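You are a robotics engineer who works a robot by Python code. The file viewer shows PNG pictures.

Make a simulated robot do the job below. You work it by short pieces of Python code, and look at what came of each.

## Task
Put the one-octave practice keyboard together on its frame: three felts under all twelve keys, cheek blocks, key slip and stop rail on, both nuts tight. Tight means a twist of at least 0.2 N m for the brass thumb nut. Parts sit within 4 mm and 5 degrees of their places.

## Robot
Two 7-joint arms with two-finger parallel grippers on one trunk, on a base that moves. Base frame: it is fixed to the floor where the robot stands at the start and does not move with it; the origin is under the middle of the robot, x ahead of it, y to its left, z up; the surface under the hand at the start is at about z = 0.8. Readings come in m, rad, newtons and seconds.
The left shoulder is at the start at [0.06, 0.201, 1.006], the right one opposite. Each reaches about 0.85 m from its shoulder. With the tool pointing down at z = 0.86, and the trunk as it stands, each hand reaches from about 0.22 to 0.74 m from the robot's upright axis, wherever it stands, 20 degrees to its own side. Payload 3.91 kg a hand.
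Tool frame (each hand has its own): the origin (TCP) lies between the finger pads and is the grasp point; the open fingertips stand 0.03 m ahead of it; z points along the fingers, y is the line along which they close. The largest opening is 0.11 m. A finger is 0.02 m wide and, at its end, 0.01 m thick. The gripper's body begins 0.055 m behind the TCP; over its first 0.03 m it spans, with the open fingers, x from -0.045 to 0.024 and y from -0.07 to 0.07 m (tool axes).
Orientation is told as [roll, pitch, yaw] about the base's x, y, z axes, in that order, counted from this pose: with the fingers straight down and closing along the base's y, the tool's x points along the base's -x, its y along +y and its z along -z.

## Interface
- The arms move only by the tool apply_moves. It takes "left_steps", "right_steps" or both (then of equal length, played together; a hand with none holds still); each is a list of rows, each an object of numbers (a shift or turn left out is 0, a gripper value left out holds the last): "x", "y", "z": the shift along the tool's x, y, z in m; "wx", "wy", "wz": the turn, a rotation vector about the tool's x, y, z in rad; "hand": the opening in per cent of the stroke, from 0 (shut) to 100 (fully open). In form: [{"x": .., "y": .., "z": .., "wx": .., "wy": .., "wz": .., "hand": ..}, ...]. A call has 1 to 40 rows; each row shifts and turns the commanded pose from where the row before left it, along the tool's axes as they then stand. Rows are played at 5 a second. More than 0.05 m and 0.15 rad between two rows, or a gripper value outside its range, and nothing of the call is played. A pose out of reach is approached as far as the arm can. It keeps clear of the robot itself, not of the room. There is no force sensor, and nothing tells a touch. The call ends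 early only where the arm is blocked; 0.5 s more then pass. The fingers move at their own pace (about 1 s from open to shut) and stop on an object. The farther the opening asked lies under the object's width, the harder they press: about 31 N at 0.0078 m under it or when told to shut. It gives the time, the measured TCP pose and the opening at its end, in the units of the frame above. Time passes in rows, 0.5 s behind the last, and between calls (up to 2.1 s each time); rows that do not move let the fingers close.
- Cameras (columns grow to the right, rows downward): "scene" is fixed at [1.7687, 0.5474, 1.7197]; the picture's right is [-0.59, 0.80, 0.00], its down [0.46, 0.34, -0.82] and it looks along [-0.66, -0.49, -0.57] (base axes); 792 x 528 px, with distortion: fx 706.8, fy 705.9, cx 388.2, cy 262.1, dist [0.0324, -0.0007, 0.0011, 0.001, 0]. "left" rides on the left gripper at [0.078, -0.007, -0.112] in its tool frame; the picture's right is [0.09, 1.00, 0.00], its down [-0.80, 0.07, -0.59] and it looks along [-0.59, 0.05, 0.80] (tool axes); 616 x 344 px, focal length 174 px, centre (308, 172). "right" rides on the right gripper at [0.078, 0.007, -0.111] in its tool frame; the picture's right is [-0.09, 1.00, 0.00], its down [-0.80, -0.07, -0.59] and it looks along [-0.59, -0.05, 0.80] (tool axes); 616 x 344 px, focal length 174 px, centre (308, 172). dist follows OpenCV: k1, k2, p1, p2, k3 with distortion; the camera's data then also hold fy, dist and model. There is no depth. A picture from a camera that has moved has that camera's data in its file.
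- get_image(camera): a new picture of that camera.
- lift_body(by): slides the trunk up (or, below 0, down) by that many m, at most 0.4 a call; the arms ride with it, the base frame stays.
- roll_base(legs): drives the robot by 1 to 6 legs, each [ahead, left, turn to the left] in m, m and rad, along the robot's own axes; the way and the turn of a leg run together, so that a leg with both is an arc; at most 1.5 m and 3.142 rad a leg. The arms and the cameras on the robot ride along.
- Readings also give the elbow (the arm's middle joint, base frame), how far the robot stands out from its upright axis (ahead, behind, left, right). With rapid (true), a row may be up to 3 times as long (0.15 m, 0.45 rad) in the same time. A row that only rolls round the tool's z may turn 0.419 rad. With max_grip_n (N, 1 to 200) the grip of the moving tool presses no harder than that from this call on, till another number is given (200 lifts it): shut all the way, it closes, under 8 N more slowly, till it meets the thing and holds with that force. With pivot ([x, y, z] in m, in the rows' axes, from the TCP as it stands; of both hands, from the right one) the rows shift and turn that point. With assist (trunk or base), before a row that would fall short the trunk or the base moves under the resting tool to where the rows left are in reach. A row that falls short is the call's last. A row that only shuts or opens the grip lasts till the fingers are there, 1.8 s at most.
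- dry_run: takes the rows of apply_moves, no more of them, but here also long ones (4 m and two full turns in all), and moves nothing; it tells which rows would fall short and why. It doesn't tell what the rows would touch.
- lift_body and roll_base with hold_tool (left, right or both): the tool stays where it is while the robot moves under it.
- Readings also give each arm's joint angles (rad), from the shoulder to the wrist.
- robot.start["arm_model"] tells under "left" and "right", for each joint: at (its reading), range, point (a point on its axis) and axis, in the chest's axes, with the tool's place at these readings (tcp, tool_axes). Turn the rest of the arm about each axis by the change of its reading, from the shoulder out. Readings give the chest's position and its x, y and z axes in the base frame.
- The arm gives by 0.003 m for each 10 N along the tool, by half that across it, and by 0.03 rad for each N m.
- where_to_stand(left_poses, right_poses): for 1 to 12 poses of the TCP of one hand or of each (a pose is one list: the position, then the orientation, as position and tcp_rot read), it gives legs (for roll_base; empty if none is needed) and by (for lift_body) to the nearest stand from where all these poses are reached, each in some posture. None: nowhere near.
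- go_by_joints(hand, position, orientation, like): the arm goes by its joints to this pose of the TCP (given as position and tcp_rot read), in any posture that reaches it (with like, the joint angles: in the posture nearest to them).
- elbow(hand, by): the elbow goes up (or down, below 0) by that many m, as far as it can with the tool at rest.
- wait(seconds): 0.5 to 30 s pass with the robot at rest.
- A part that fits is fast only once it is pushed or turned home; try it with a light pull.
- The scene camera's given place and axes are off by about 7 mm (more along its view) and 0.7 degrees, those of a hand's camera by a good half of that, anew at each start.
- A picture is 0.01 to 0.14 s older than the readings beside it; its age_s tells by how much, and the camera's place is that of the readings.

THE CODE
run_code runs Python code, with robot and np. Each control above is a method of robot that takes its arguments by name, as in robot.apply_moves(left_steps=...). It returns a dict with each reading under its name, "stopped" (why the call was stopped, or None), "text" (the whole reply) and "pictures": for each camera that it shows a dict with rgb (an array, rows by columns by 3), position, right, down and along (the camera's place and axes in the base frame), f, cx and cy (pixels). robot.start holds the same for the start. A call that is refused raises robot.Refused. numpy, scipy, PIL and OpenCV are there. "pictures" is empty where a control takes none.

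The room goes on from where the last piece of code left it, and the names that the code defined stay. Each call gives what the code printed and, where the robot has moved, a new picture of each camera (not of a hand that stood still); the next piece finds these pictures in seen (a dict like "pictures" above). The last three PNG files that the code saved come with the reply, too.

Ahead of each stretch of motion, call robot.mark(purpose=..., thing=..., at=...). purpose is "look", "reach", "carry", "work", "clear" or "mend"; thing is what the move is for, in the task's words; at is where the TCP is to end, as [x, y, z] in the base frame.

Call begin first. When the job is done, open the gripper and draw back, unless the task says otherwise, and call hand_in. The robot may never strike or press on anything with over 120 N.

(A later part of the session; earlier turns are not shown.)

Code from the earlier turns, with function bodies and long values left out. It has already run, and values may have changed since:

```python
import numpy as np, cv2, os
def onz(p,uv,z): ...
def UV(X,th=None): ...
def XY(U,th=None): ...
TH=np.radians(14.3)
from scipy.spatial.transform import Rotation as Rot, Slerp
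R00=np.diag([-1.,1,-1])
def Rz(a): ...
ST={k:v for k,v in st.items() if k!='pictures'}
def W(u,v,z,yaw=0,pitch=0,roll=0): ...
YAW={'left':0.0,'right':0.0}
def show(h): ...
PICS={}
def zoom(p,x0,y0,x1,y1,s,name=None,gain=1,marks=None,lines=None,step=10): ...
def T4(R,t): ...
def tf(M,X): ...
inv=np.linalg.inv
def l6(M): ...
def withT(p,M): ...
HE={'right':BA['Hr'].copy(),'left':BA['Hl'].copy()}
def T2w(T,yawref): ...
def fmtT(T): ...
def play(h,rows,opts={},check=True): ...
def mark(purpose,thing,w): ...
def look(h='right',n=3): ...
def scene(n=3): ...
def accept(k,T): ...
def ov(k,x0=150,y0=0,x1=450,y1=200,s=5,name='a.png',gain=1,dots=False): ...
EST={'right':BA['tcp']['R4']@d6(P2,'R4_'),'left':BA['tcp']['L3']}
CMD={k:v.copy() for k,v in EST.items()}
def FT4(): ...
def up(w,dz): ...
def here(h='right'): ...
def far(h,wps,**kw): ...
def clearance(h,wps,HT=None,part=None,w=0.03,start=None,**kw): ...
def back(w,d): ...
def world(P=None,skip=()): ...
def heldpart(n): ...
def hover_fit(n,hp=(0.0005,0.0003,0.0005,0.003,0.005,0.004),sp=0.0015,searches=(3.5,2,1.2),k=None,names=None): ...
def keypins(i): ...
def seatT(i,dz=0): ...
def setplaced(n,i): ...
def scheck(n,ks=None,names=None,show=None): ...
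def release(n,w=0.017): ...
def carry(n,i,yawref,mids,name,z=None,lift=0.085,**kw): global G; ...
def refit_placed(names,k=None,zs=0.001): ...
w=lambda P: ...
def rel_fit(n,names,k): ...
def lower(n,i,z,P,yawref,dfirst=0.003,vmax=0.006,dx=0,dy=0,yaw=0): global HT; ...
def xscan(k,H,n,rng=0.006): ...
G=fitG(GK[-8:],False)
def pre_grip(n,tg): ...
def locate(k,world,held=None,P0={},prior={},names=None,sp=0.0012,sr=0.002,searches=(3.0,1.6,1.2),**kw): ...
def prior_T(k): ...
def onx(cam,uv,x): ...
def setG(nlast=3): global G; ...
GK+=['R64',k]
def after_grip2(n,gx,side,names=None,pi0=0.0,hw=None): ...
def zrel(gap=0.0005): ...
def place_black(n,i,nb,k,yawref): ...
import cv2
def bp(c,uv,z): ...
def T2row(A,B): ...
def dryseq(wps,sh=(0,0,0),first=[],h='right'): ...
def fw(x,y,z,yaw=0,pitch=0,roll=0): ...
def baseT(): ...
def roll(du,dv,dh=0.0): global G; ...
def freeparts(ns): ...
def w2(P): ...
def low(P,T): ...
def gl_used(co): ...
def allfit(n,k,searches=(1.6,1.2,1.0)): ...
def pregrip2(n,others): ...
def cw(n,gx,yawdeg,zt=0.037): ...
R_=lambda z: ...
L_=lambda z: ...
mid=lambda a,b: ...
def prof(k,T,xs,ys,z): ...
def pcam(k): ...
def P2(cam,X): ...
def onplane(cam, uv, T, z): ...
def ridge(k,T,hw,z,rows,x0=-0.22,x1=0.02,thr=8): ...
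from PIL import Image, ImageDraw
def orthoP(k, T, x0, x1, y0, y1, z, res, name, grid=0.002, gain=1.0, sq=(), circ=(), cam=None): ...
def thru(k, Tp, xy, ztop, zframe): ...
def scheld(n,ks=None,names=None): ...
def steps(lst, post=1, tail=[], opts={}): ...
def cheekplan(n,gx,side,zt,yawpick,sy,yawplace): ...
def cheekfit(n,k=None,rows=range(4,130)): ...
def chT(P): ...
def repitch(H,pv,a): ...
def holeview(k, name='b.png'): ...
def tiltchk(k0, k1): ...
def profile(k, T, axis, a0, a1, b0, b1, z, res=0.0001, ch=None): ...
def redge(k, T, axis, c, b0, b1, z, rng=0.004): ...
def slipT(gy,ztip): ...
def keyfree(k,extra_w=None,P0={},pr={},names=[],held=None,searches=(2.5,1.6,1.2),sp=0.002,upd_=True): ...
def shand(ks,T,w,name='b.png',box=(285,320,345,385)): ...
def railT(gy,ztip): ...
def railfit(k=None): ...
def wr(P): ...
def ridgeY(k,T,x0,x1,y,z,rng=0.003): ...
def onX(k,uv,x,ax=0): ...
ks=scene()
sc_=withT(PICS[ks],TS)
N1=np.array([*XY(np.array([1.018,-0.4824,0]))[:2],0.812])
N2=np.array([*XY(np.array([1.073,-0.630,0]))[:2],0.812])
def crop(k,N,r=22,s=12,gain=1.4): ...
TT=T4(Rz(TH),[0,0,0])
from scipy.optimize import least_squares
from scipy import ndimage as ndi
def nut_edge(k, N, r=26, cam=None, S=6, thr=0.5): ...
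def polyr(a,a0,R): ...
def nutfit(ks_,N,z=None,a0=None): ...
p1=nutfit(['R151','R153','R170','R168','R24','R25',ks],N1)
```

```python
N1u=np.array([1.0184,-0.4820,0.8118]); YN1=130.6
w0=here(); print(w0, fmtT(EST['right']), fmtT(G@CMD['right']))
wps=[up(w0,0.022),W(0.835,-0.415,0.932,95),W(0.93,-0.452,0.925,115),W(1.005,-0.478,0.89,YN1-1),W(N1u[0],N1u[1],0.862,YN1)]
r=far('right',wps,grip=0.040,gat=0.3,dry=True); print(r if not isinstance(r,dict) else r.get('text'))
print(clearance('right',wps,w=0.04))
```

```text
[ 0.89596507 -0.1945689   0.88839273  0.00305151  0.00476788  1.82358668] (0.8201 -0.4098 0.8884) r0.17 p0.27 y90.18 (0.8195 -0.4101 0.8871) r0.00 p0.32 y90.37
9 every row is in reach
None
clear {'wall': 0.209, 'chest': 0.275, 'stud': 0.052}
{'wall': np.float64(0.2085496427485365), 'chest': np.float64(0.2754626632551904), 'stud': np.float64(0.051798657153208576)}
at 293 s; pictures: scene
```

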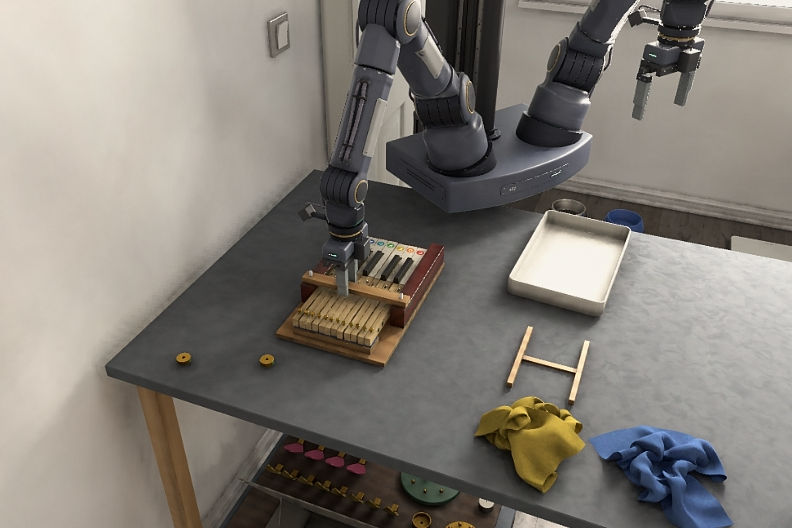

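```python
wps=[up(w0,0.015),up(w0,0.03),W(0.84,-0.417,0.934,96),W(0.93,-0.452,0.925,115),W(1.005,-0.478,0.89,YN1-1),W(N1u[0],N1u[1],0.862,YN1)]
wps[0]=up(T2w(G@CMD['right'],YAW['right']),0.015); wps[1]=up(wps[0],0.015)
mark('reach','brass thumb nut',W(N1u[0],N1u[1],0.834,YN1))
r=far('right',wps,grip=0.040,gat=0.3,post=1)
show('right'); print(ST['right_joint angles'],ST["right joints allow a turn about the tool's z of"])
k=look(); print(k)
```

```text
right t=295.2 uvz=(1.0199 -0.4799 0.8640) roll 0.11 pitch -0.17 yaw 130.66 grip 0.0400 elbow [ 0.742 -0.426  1.208] q [ 1.15  0.99 -0.1   0.71 -0.05  1.12 -2.48]
right t=295.2 uvz=(1.0199 -0.4799 0.8640) roll 0.11 pitch -0.17 yaw 130.66 grip 0.0400 elbow [ 0.742 -0.426  1.208] q [ 1.15  0.99 -0.1   0.71 -0.05  1.12 -2.48]
[1.152, 0.991, -0.099, 0.709, -0.047, 1.119, -2.48] [5.76, -0.524]
R173
at 295 s; pictures: scene, right
```

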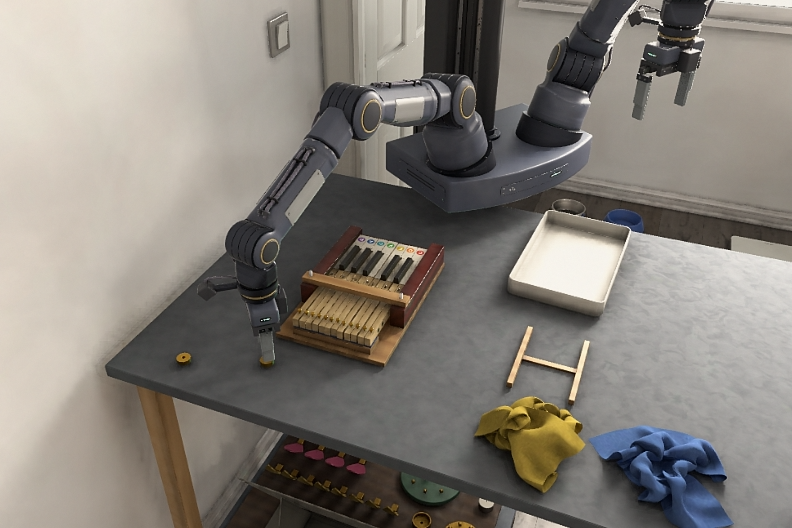

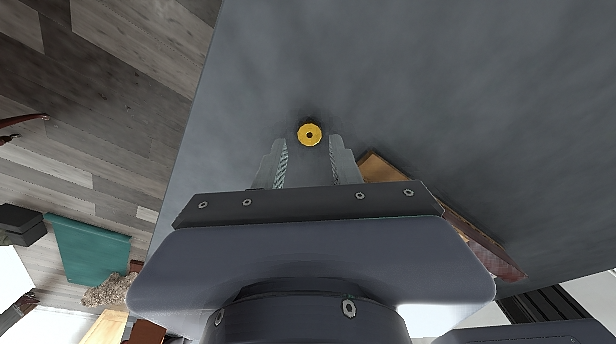

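```python
print(PICS[k].keys()); 
def nutrel(k,guess,R=0.01295,Tn=None,z=None,verbose=True,r=20,use=None):
    # nut's top centre in the tool frame; plane of the nut taken level in the world (or Tn given)
    p=PICS[k]; T=p.get('T',prior_T(k)); c=withT(p,T@HE['right'])
    Ng=tf(T,guess); E=nut_edge(k,Ng,cam=c,r=r)
    E0=E[0] if use is None else E[0][use(E[0])]
    def res(q):
        X=onz(c,E0,q[2] if z is None else z)[:,:2]-q[:2]
        return (np.hypot(*X.T)-polyr(np.arctan2(X[:,1],X[:,0]),q[3],R if z is None else q[2]))*1000
    best=None
    for a in (0,0.17,0.35):
        s=least_squares(res,[Ng[0],Ng[1],Ng[2] if z is None else R,a],loss='soft_l1',f_scale=0.2,x_scale=[1e-3,1e-3,1e-3,0.1])
        if best is None or s.cost<best.cost: best=s
    q=best.x; Nw=np.array([q[0],q[1],q[2] if z is None else z]); Nt=tf(inv(T),Nw)
    hole=onz(c,E[1],Nw[2]) if len(E)>1 and len(E[1])>5 else None
    ydir=np.arctan2(T[1,1],T[0,1]); off=(np.degrees(q[3]+np.pi/12-ydir)+15)%30-15
    if verbose: print(k,'world',UV(Nw).round(4),'tool',(Nt*1000).round(2),'R',round(R if z is None else q[2],5),'flat off %.1f deg'%off,'rms %.2f'%np.sqrt((best.fun**2).mean()), 'hole',None if hole is None else ((hole.mean(0)-Nw)[:2]*1000).round(2))
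    return Nw,Nt,off,T
Nw,Nt,off,T=nutrel(k,np.array([0,0,0.052]))
nutrel(k,np.array([0,0,0.052]),z=0.8118)
P,SD,Tk=locate(k,lambda P:world(),names=['fr','ch2','ch1'],sp=0.002); print(fmtT(Tk), {a:round(SD[a]*1000,2) for a in SD})
ov(k,250,100,540,290,4,'a.png',1.3)
zoom(PICS[k],270,105,350,165,12,'b.png',1.2)
```

```text
dict_keys(['position', 'right', 'down', 'along', 'f', 'cx', 'cy', 'age_s', 'rgb', 'cam', 'st', 'read', 'est', 'cmd', 'w'])
R173 world [ 1.0188 -0.4828  0.8102] tool [ 0.88  1.75 53.66] R 0.01295 flat off 0.1 deg rms 0.17 hole [ 0.15 -0.09]
R173 world [ 1.0193 -0.4834  0.8118] tool [ 1.59  1.8  52.07] R 0.01283 flat off 0.1 deg rms 0.16 hole [ 0.14 -0.09]
R173/fr n11 0.14px
(1.0195 -0.4816 0.8641) r0.06 p-0.11 y130.61 {'c0': np.float64(1.27), 'c1': np.float64(1.03), 'c2': np.float64(1.62), 'c3': np.float64(1.99), 'c4': np.float64(1.99), 'c5': np.float64(1.99)}
at 295 s; pictures: a.png, b.png
```

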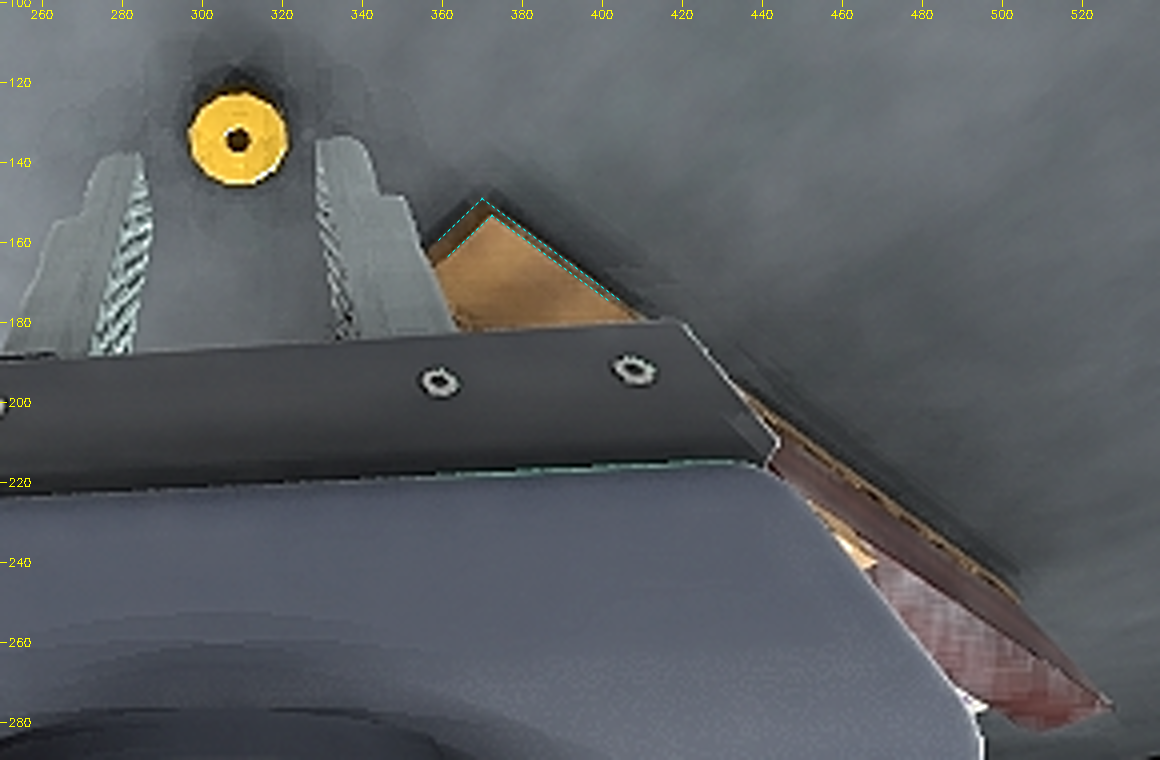

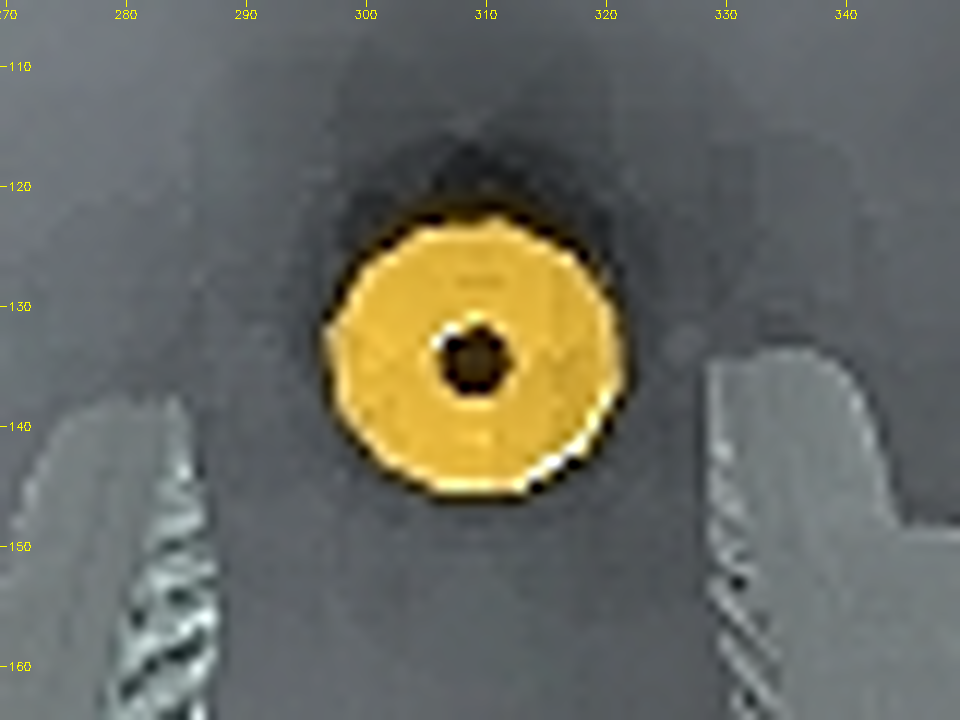

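```python
PICS[k]['T']=Tk; accept(k,Tk)
mark('reach','brass thumb nut',W(N1u[0],N1u[1],0.834,YN1))
rows=[dict(x=0.0010,y=0.0013,z=0.012),dict(x=0.00035,y=0.0005,z=0.012),dict(z=0.006),dict(x=0.0)]
r=play('right',rows,{},check=False); show('right')
k=look(); ks=scene()
Nw,Nt,off,T=nutrel(k,np.array([0,0,0.022]),r=24)
nutrel(k,np.array([0,0,0.022]),z=0.8118,r=24)
zoom(PICS[k],270,115,350,180,12,'b.png',1.2)
zoom(PICS[ks],245,325,290,375,16,'a.png',1.5)
```

```text
R173 vis (1.0195 -0.4816 0.8641) r0.06 p-0.11 y130.61 | read-vis [-0.2 -1.  -0.4 -0.3 -0.8 -0.1] pred-vis [-0.4  1.1  2.1  1.   2.   0.2]
right t=296.2 uvz=(1.0185 -0.4831 0.8351) roll 0.11 pitch -0.17 yaw 130.60 grip 0.0400 elbow [ 0.747 -0.427  1.19 ] q [ 1.17  1.05 -0.09  0.69 -0.05  1.08 -2.48]
R174 world [ 1.0204 -0.4823  0.8117] tool [-0.07 -1.88 23.2 ] R 0.01295 flat off -0.8 deg rms 0.14 hole [ 0.16 -0.04]
R174 world [ 1.0204 -0.4823  0.8118] tool [-1.00e-02 -1.87e+00  2.31e+01] R 0.01294 flat off -0.8 deg rms 0.14 hole [ 0.16 -0.04]
at 296 s; pictures: scene, right, b.png, a.png
```

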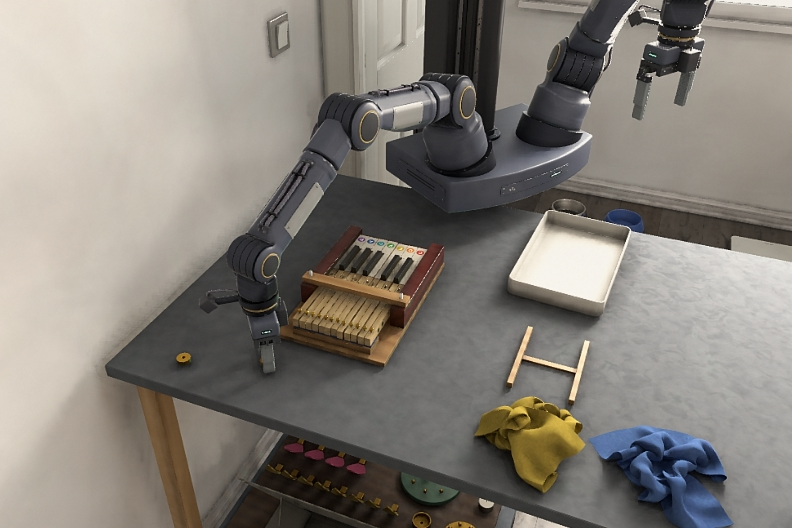

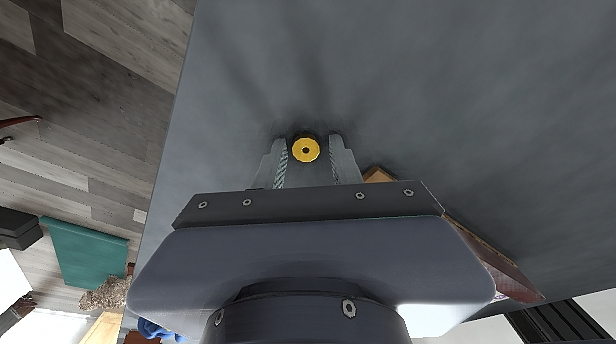

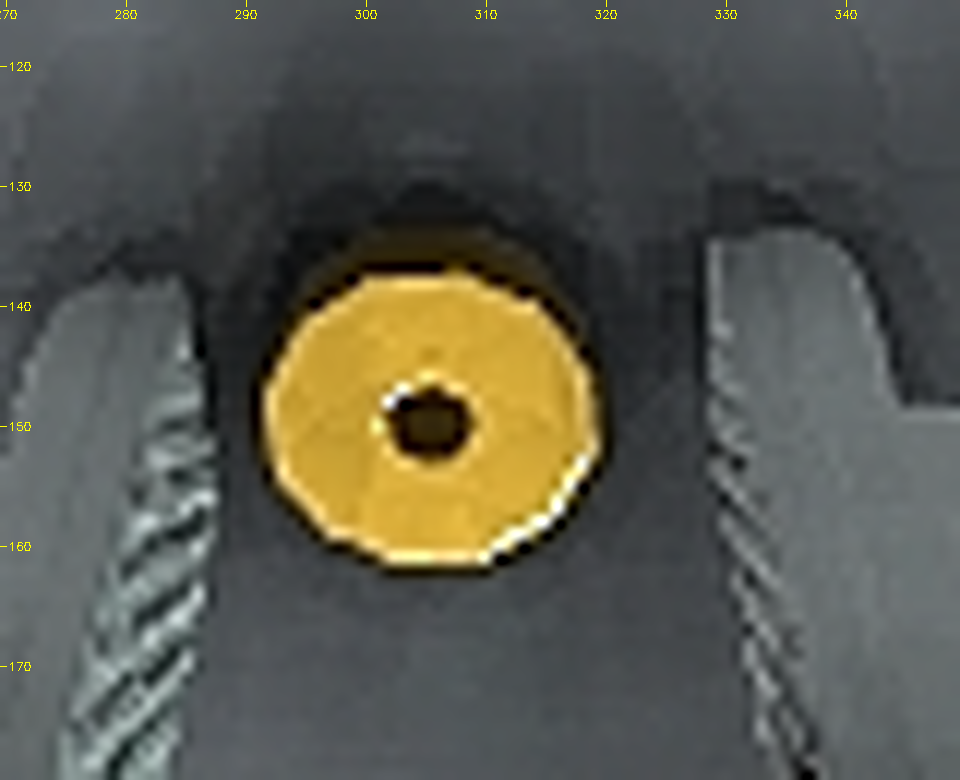

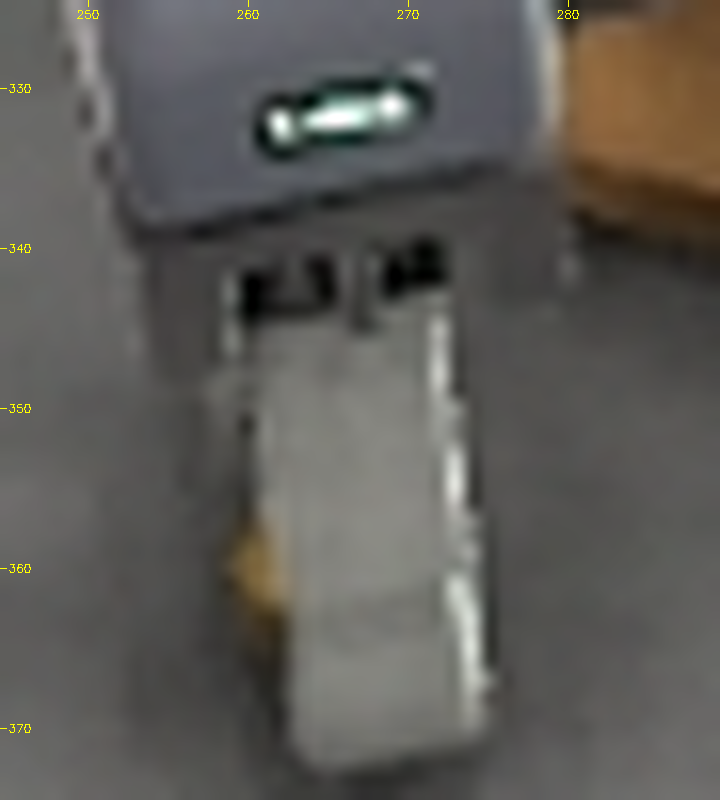

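```python
r=play('right',[dict(y=-0.001,z=0.0005),dict(hand=0.0),dict(x=0.0)],dict(max_grip_n=15),check=False); show('right')
k=look()
Nw,Nt,off,T=nutrel(k,np.array([0,0,0.0225]),r=24)
nutrel(k,np.array([0,0,0.0225]),z=0.8118,r=24)
zoom(PICS[k],270,115,350,180,12,'b.png',1.2)
```

```text
right t=297.7 uvz=(1.0191 -0.4826 0.8343) roll 0.00 pitch -0.17 yaw 130.60 grip 0.0245 elbow [ 0.748 -0.427  1.188] q [ 1.17  1.05 -0.09  0.68 -0.05  1.08 -2.48]
R176 world [ 1.019  -0.4826  0.8116] tool [-0.1   0.08 22.57] R 0.01295 flat off -0.1 deg rms 0.30 hole [-0.03  0.09]
R176 world [ 1.0191 -0.4827  0.8118] tool [1.000e-02 9.000e-02 2.238e+01] R 0.01293 flat off -0.1 deg rms 0.30 hole [-0.03  0.09]
at 298 s; pictures: scene, right, b.png
```

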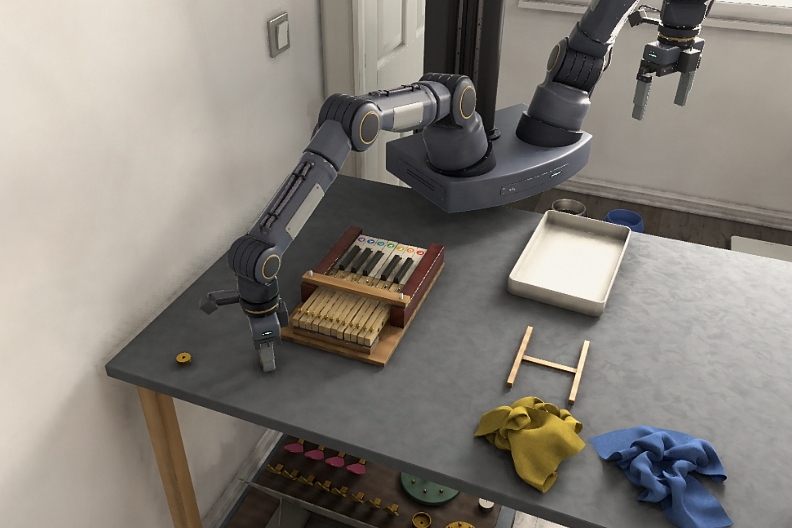

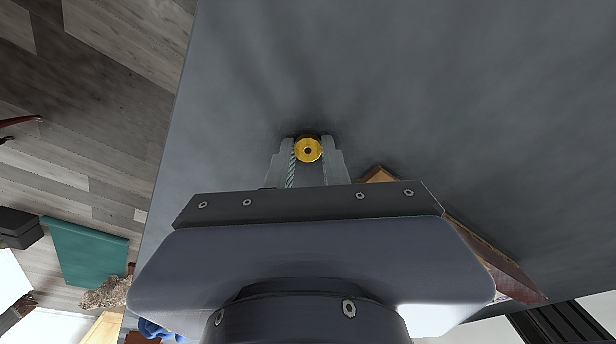

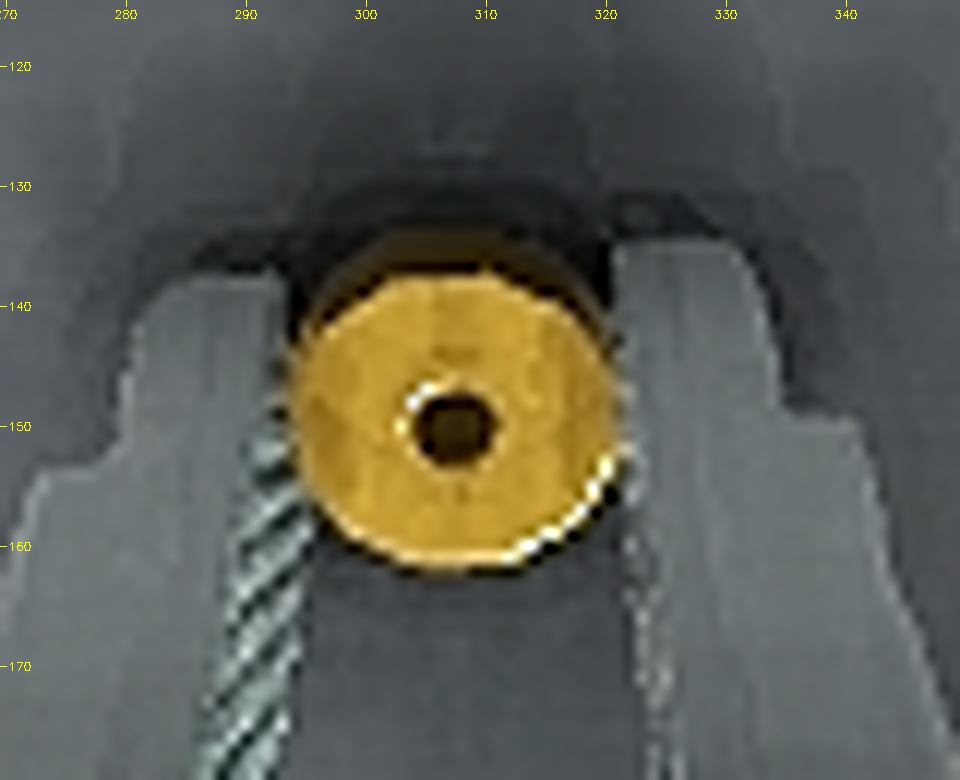

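```python
NT=np.array([0.0,0.00008,0.0225]); KN0=k
SR=np.array([0.0510,-0.09844,0.0794]); SL=np.array([0.0508,0.0982,0.0794]); print(FT4()[:3,3])
w0=T2w(G@CMD['right'],YAW['right'])
g=fw(SR[0],SR[1],SR[2]+0.006+0.0339,135)
wps=[up(w0,0.03),W(0.985,-0.484,0.905,131.5),W(0.90,-0.488,0.935,133),up(g,0.008)+np.array([0.008,0.002,0,0,0,0]),g]
mark('carry','brass thumb nut',fw(SR[0],SR[1],SR[2]+0.031,135))
r=far('right',wps,post=1); print(ST["right joints allow a turn about the tool's z of"])
k=look(); ks=scene()
P,SD,T=keyfree(k,names=['rail','ch1','ch2'],sp=0.002,upd_=False)
print('TCP in frame',(tf(inv(FT4()),T[:3,3])*1000).round(2),fmtT(T),{a:round(SD[a]*1000,2) for a in SD if a[0]=='c'})
Nw,Nt,off,T=nutrel(k,NT,r=24)
ov(k,200,80,480,220,4,'a.png',1.2)
zoom(PICS[k],270,115,350,180,12,'b.png',1.2)
zoom(PICS[ks],290,240,340,295,16,'c.png',1.4)
```

```text
[ 0.84201    -0.19098288  0.8002899 ]
right t=299.7 uvz=(0.8187 -0.4913 0.9197) roll 0.11 pitch -0.11 yaw 135.18 grip 0.0245 elbow [ 0.635 -0.437  1.373] q [ 1.21  0.4  -0.13  1.75 -0.06  0.65 -2.66]
[6.283, -1.047]
R177/k3 n42 0.19px R177/ch2 n66 0.59px R177/F n37 0.29px R177/E n3 0.12px R177/B n97 0.25px R177/rail n43 0.53px R177/k1 n63 0.38px R177/k4 n9 0.53px R177/k5 n29 0.18px R177/fr n58 0.24px R177/A n22 0.32px R177/G n40 0.22px R177/C n16 0.41px R177/k2 n37 0.27px R177/D n30 0.29px
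R177 vis (0.8189 -0.4912 0.9195) r0.11 p-0.12 y135.03 | read-vis [ 0.1  0.6 -0.5  0.2  1.2 -1.5] pred-vis [ 1.  -1.  -0.1  1.9  2.1  0.4]
TCP in frame [ 49.63 -98.43 119.2 ] (0.8189 -0.4912 0.9195) r0.11 p-0.12 y135.03 {'c0': np.float64(0.19), 'c1': np.float64(0.14), 'c2': np.float64(0.32), 'c3': np.float64(1.54), 'c4': np.float64(1.54), 'c5': np.float64(1.14)}
R177 world [ 0.8275 -0.5047  0.9313] tool [ 15.59   3.43 -11.8 ] R 0.01295 flat off -14.5 deg rms 3.48 hole [ 3.92 -0.46]
at 300 s; pictures: scene, right, a.png, b.png, c.png
```

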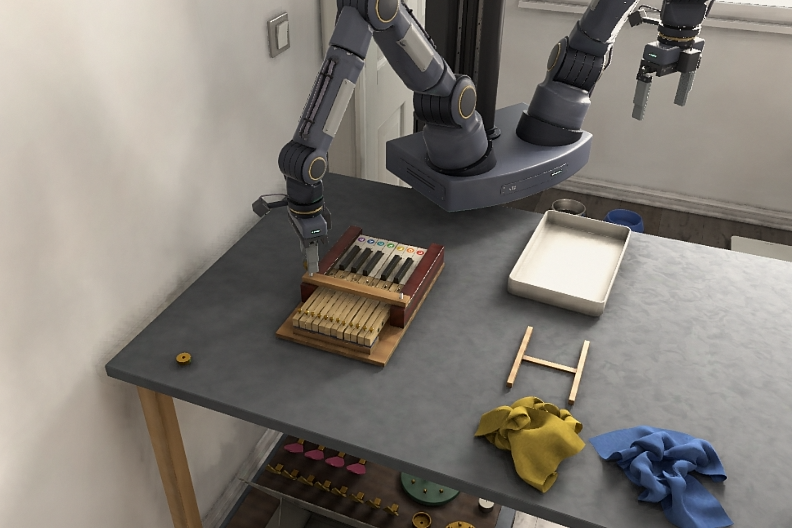

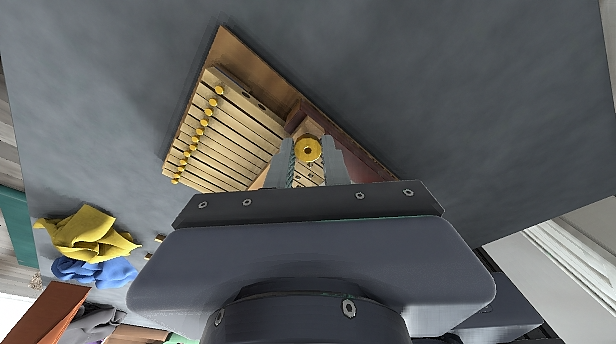

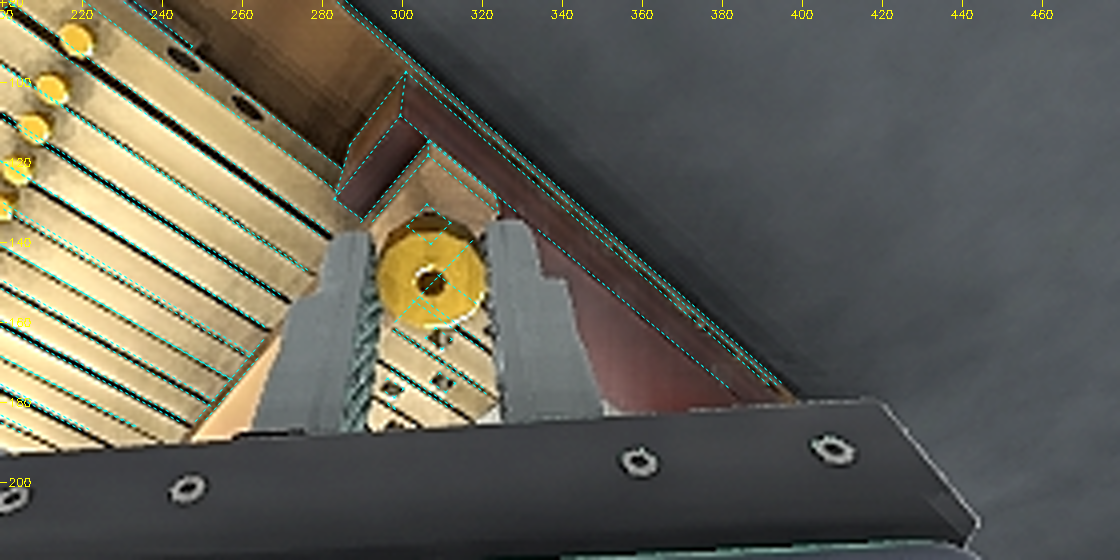

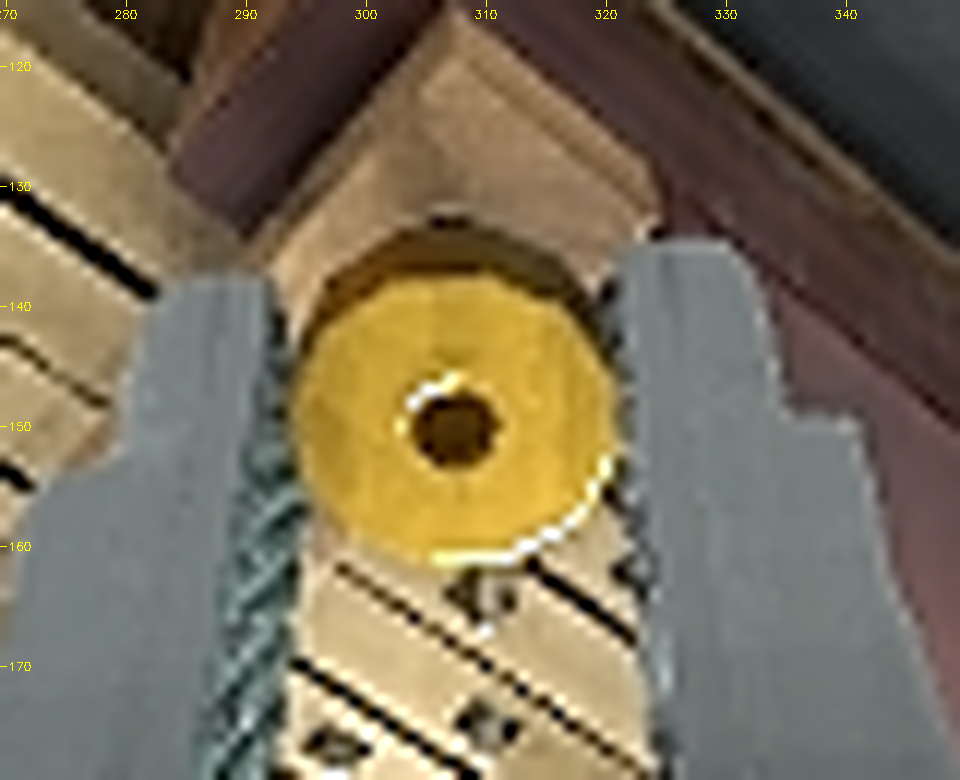

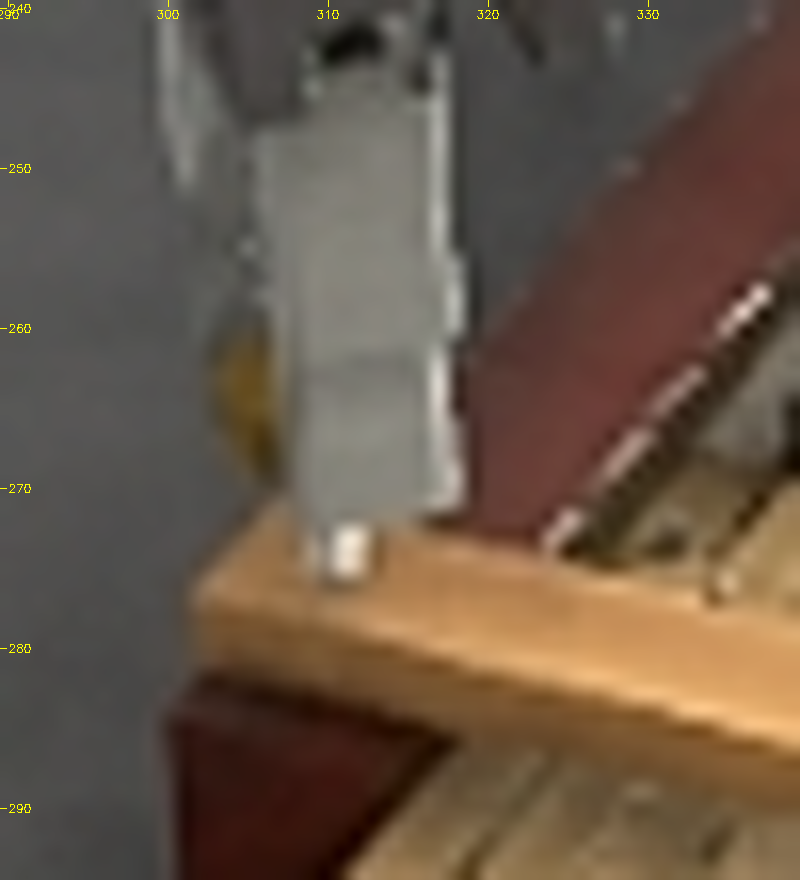

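```python
GK.append(k); setG(1)
def hole(k,guess=(307.3,150.3),r=6):
    im=np.asarray(PICS[k]['rgb'],np.float32); S=8
    M=np.array([[1/S,0,guess[0]-r],[0,1/S,guess[1]-r]],np.float32)
    a=cv2.warpAffine(im,M,(2*r*S,2*r*S),flags=cv2.INTER_CUBIC|cv2.WARP_INVERSE_MAP)[...,0]
    m=a<(np.percentile(a,75)+np.percentile(a,8))/2; lab,n=ndi.label(m); i=np.argmax(ndi.sum(m,lab,range(1,n+1)))+1
    ys,xs=np.nonzero(lab==i); return np.array([xs.mean()/S+guess[0]-r,ys.mean()/S+guess[1]-r]).round(2), round(np.sqrt(len(xs)/np.pi)/S,2)
print(hole(KN0),hole(k))
def reg(k,names=['rail','ch1','ch2'],sp=0.0015,S=None,nt=None):
    P,SD,T=keyfree(k,names=names,sp=sp,upd_=False)
    F=inv(FT4())@T; b=tf(F,[0,0,0.0339] if nt is None else nt)
    print('TCP in frame',(F[:3,3]*1000).round(2),'nut bottom',(b*1000).round(2),'' if S is None else 'off stud %s'%((b-S)*1000).round(2),'sd',[round(SD['c%d'%i]*1000,2) for i in range(3)]); return P,T,b
r=steps([(0.0014,0,-0.0035)])
k=look(); P,T,b=reg(k,S=SR); print(hole(k))
```

```text
(array([307.42, 150.27]), np.float64(3.3)) (array([307.42, 150.33]), np.float64(3.37))
right t=300.3 uvz=(0.8202 -0.4907 0.9163) roll 0.11 pitch -0.11 yaw 135.07 grip 0.0245 elbow [ 0.639 -0.436  1.373] q [ 1.21  0.41 -0.13  1.74 -0.06  0.65 -2.66]
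R179/k3 n41 0.23px R179/ch2 n64 0.57px R179/F n37 0.30px R179/E n2 0.72px R179/B n102 0.27px R179/rail n52 0.47px R179/k1 n83 0.43px R179/k4 n9 0.41px R179/k5 n28 0.23px R179/fr n60 0.27px R179/A n43 0.19px R179/G n40 0.31px R179/C n15 0.36px R179/k2 n40 0.27px R179/D n27 0.30px
R179 vis (0.8207 -0.4908 0.9170) r0.12 p-0.17 y135.02 | read-vis [ 0.1 -0.1  0.3  0.3  1.2 -1.1] pred-vis [-0.1  0.6  1.   0.2  0.9 -0.1]
TCP in frame [ 51.49 -98.06 116.74] nut bottom [ 51.37 -98.04  82.84] off stud [0.37 0.4  3.44] sd [np.float64(0.19), np.float64(0.13), np.float64(0.29)]
(array([307.42, 150.34]), np.float64(3.37))
at 300 s; pictures: scene
```

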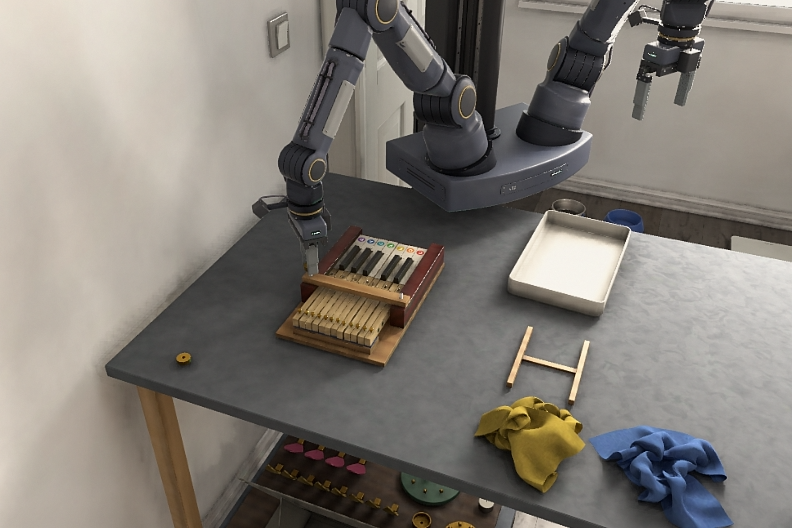

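```python
def lag():
    # reading against commanded pose, in the commanded tool's axes (mm, mrad)
    Tr=T4(Rot.from_euler('xyz',ST['right_tcp_rot']).as_matrix()@R00,ST['right_position']); return (l6(inv(CMD['right'])@Tr)*1000).round(1)
print(lag())
r=steps([(-0.0003,-0.0003,-0.003),(0,0,-0.0025)]); print(lag())
k=look(); P,T,b=reg(k,S=SR); print(hole(k))
zoom(PICS[k],270,115,350,180,12,'b.png',1.2)
```

```text
[ 2.9 -0.3 -0.7 -3.2 -3.8  0.5]
right t=301.2 uvz=(0.8211 -0.4906 0.9115) roll 0.11 pitch -0.11 yaw 135.07 grip 0.0245 elbow [ 0.643 -0.438  1.369] q [ 1.21  0.43 -0.13  1.74 -0.06  0.64 -2.66]
[ 3.4 -1.3 -1.4 -3.2 -3.8  0.5]
R180/k3 n41 0.21px R180/ch2 n49 0.54px R180/F n48 0.39px R180/E n9 0.40px R180/B n104 0.26px R180/rail n37 0.46px R180/k1 n73 0.39px R180/k4 n4 0.29px R180/k5 n26 0.24px R180/fr n54 0.23px R180/A n34 0.18px R180/G n39 0.25px R180/C n13 0.43px R180/k2 n38 0.27px R180/D n24 0.29px
R180 vis (0.8211 -0.4916 0.9122) r0.16 p-0.26 y135.04 | read-vis [ 0.1 -0.3  0.5  0.4  3.  -0.8] pred-vis [-0.8  0.2  0.7  0.7  1.6  0.4]
TCP in frame [ 51.85 -98.8  111.93] nut bottom [ 51.67 -98.76  78.03] off stud [ 0.67 -0.32 -1.37] sd [np.float64(0.18), np.float64(0.13), np.float64(0.28)]
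(array([307.42, 150.32]), np.float64(3.37))
at 301 s; pictures: scene, right, b.png
```

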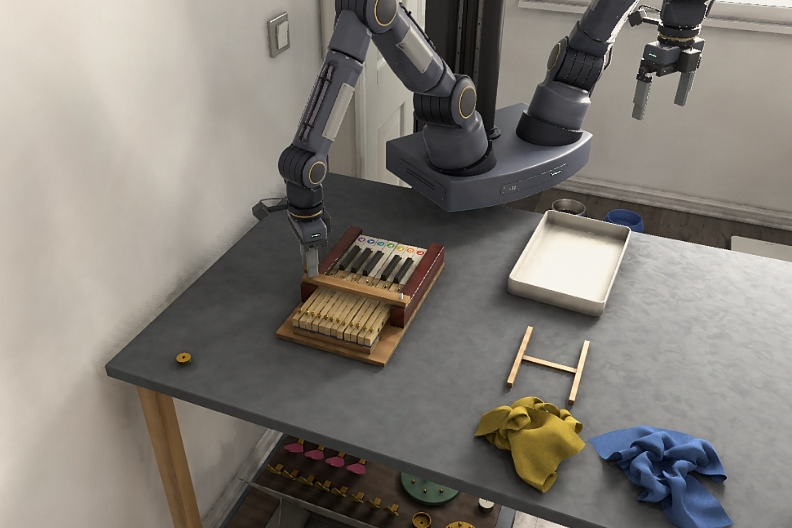

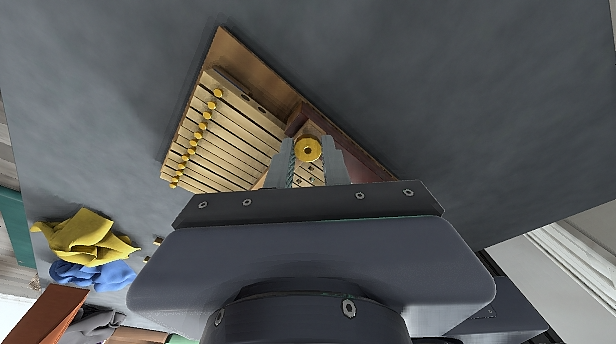

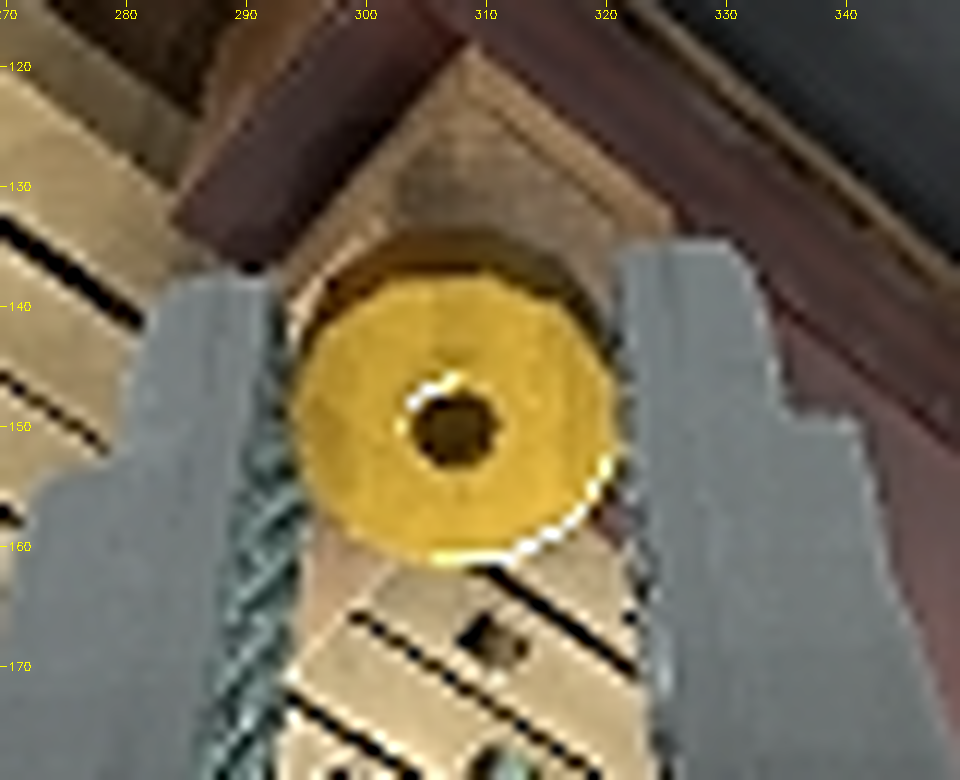

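```python
r=steps([(-0.0007,0.0002,-0.002)]); print(lag())
k=look(); P,T,b=reg(k,S=SR); print(hole(k))
```

```text
right t=301.7 uvz=(0.8201 -0.4914 0.9090) roll 0.11 pitch -0.11 yaw 135.07 grip 0.0245 elbow [ 0.644 -0.434  1.369] q [ 1.21  0.43 -0.13  1.75 -0.06  0.63 -2.66]
[ 4.  -0.5 -0.9 -3.2 -3.8  0.5]
R181/k3 n41 0.28px R181/ch2 n45 0.57px R181/F n39 0.27px R181/E n2 0.12px R181/B n100 0.27px R181/rail n41 0.58px R181/k1 n43 0.19px R181/k4 n5 0.37px R181/k5 n26 0.21px R181/fr n57 0.26px R181/A n8 0.36px R181/G n41 0.29px R181/C n11 0.20px R181/k2 n38 0.24px R181/D n25 0.29px
R181 vis (0.8202 -0.4915 0.9103) r0.13 p-0.13 y135.07 | read-vis [ 0.  -0.1  0.9  0.5  1.5  0.2] pred-vis [ 0.  -0.2  0.1 -0.6 -2.4  0.6]
TCP in frame [ 50.98 -98.71 110.05] nut bottom [ 50.88 -98.71  76.15] off stud [-0.12 -0.27 -3.25] sd [np.float64(0.2), np.float64(0.14), np.float64(0.29)]
(array([307.37, 150.31]), np.float64(3.39))
at 302 s; pictures: scene
```

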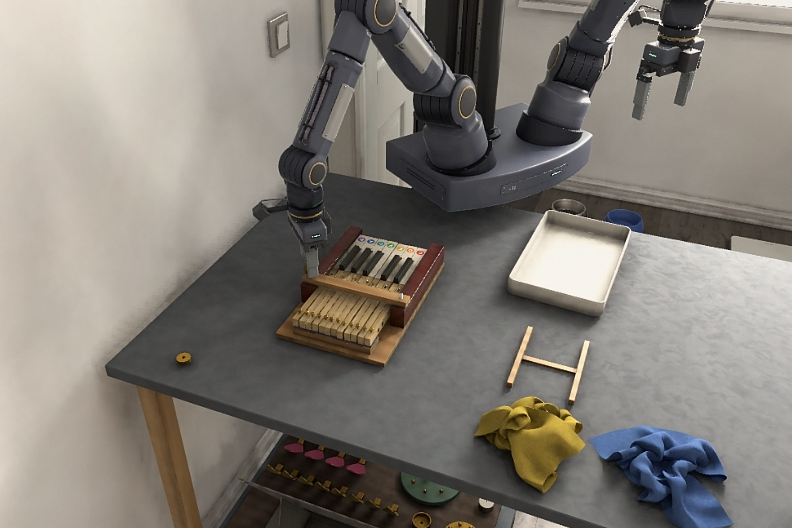

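```python
r=steps([(0,0.0001,-0.0025)]); print(lag())
k=look(); P,T,b=reg(k,S=SR); print(hole(k))
```

```text
right t=302.2 uvz=(0.8208 -0.4901 0.9070) roll 0.11 pitch -0.11 yaw 135.07 grip 0.0246 elbow [ 0.645 -0.436  1.368] q [ 1.21  0.44 -0.13  1.74 -0.06  0.62 -2.66]
[ 3.6 -1.7 -1.4 -3.2 -3.8  0.5]
R182/k3 n40 0.13px R182/ch2 n52 0.64px R182/F n40 0.30px R182/E n2 0.13px R182/B n107 0.28px R182/rail n40 0.57px R182/k1 n59 0.34px R182/k4 n3 0.56px R182/k5 n26 0.27px R182/fr n53 0.29px R182/A n23 0.13px R182/G n41 0.28px R182/C n11 0.36px R182/k2 n38 0.25px R182/D n26 0.37px
R182 vis (0.8203 -0.4909 0.9078) r0.16 p-0.17 y135.05 | read-vis [-0.2 -0.4  0.3  1.   1.5  0. ] pred-vis [ 0.3  0.4 -0.1  0.6  0.7 -0.3]
TCP in frame [ 51.05 -98.08 107.47] nut bottom [ 50.92 -98.07  73.57] off stud [-0.08  0.37 -5.83] sd [np.float64(0.19), np.float64(0.13), np.float64(0.29)]
(array([307.42, 150.31]), np.float64(3.39))
at 302 s; pictures: scene
```

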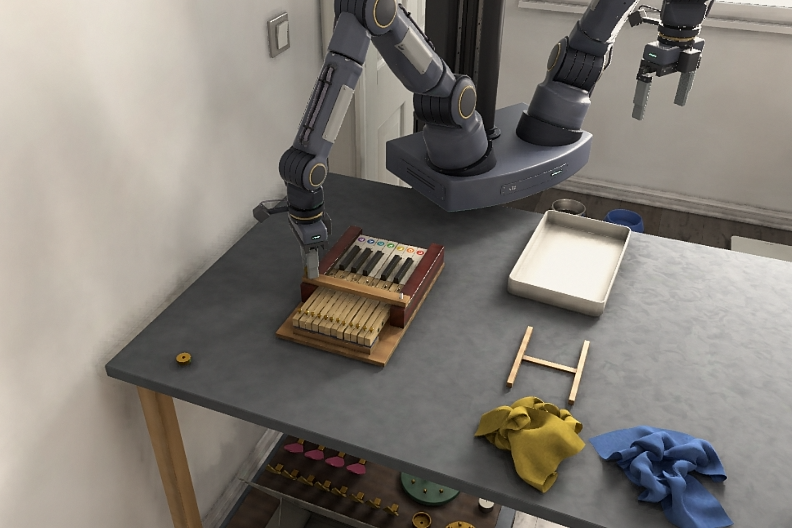

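```python
r=steps([(0,-0.0001,-0.0025)]); print(lag())
k=look(); P,T,b=reg(k,S=SR); print(hole(k))
zoom(PICS[k],270,115,350,180,12,'b.png',1.2)
```

```text
right t=302.7 uvz=(0.8208 -0.4901 0.9070) roll 0.11 pitch -0.11 yaw 135.07 grip 0.0245 elbow [ 0.644 -0.436  1.368] q [ 1.21  0.44 -0.13  1.74 -0.05  0.62 -2.66]
[ 3.5 -1.8 -3.9 -3.2 -3.8  0.5]
R183/k3 n43 0.24px R183/ch2 n54 0.66px R183/F n40 0.27px R183/E n2 0.09px R183/B n108 0.27px R183/rail n41 0.48px R183/k1 n52 0.34px R183/k4 n7 0.56px R183/k5 n25 0.27px R183/fr n54 0.27px R183/A n14 0.09px R183/G n42 0.30px R183/C n11 0.38px R183/k2 n39 0.24px R183/D n24 0.28px
R183 vis (0.8203 -0.4910 0.9070) r0.20 p-0.17 y135.00 | read-vis [-0.2 -0.4 -0.4  1.8  1.6 -1. ] pred-vis [-0.  -0.   1.8  0.8  0.1 -1. ]
TCP in frame [ 51.04 -98.2  106.75] nut bottom [ 50.89 -98.21  72.85] off stud [-0.11  0.23 -6.55] sd [np.float64(0.18), np.float64(0.12), np.float64(0.29)]
(array([307.39, 150.24]), np.float64(3.4))
at 303 s; pictures: scene, b.png
```

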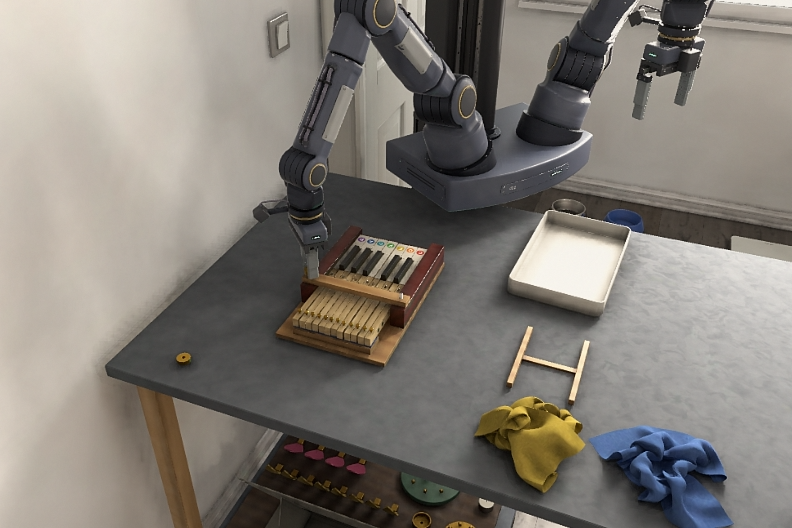

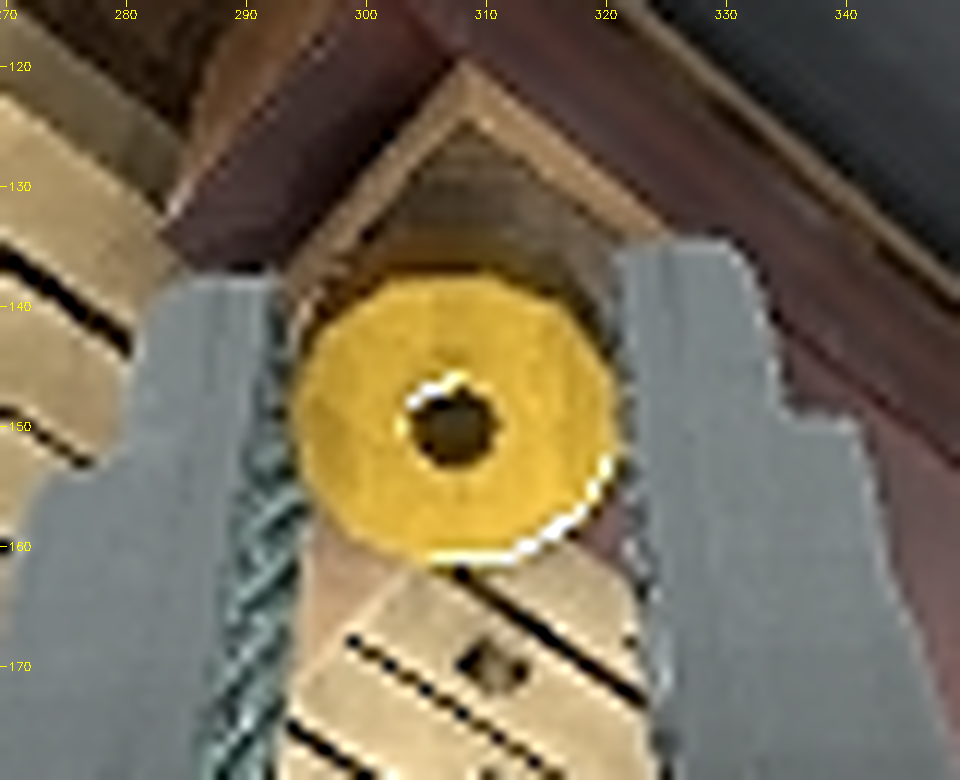

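```python
LOG=[]
def turn(ang,dz=0.0,hand=None,opts={},head=[],tail=[],step=0.41,post=0):
    n=int(np.ceil(abs(ang)/step)); rows=[dict(wz=ang/n,z=dz/n) for _ in range(n)]
    if hand is not None: rows[0]['hand']=hand
    r=play('right',list(head)+rows+[dict(x=0.0)]*post+list(tail),opts,check=False); YAW['right']-=ang; show('right'); print('stopped',r['stopped'],'lag',lag()); LOG.append((ST['t'],ang,dz,ST['right_position'],ST['right_grip_width'],lag())); return r
mark('work','brass thumb nut',fw(SR[0],SR[1],0.105,135))
print(YAW['right'])
r=turn(5.3,0.0)
print(YAW['right'],ST['right_position'])
k=look(); ks=scene(); print(hole(k))
zoom(PICS[k],270,115,350,180,12,'b.png',1.2)
zoom(PICS[ks],290,240,340,295,16,'c.png',1.4)
```

```text
2.605776573227534
right t=305.8 uvz=(0.8201 -0.4914 0.9068) roll -0.29 pitch -0.23 yaw -168.43 grip 0.0245 elbow [ 0.705 -0.262  1.295] q [ 0.47  0.85 -1.31  1.74  1.04  0.96  1.84]
stopped None lag [ 2.6  3.  -3.7  5.8 -6.  -2.5]
-2.694223426772466 [0.9161, -0.2736, 0.9068]
(array([307.22, 150.24]), np.float64(3.24))
at 306 s; pictures: scene, right, b.png, c.png
```

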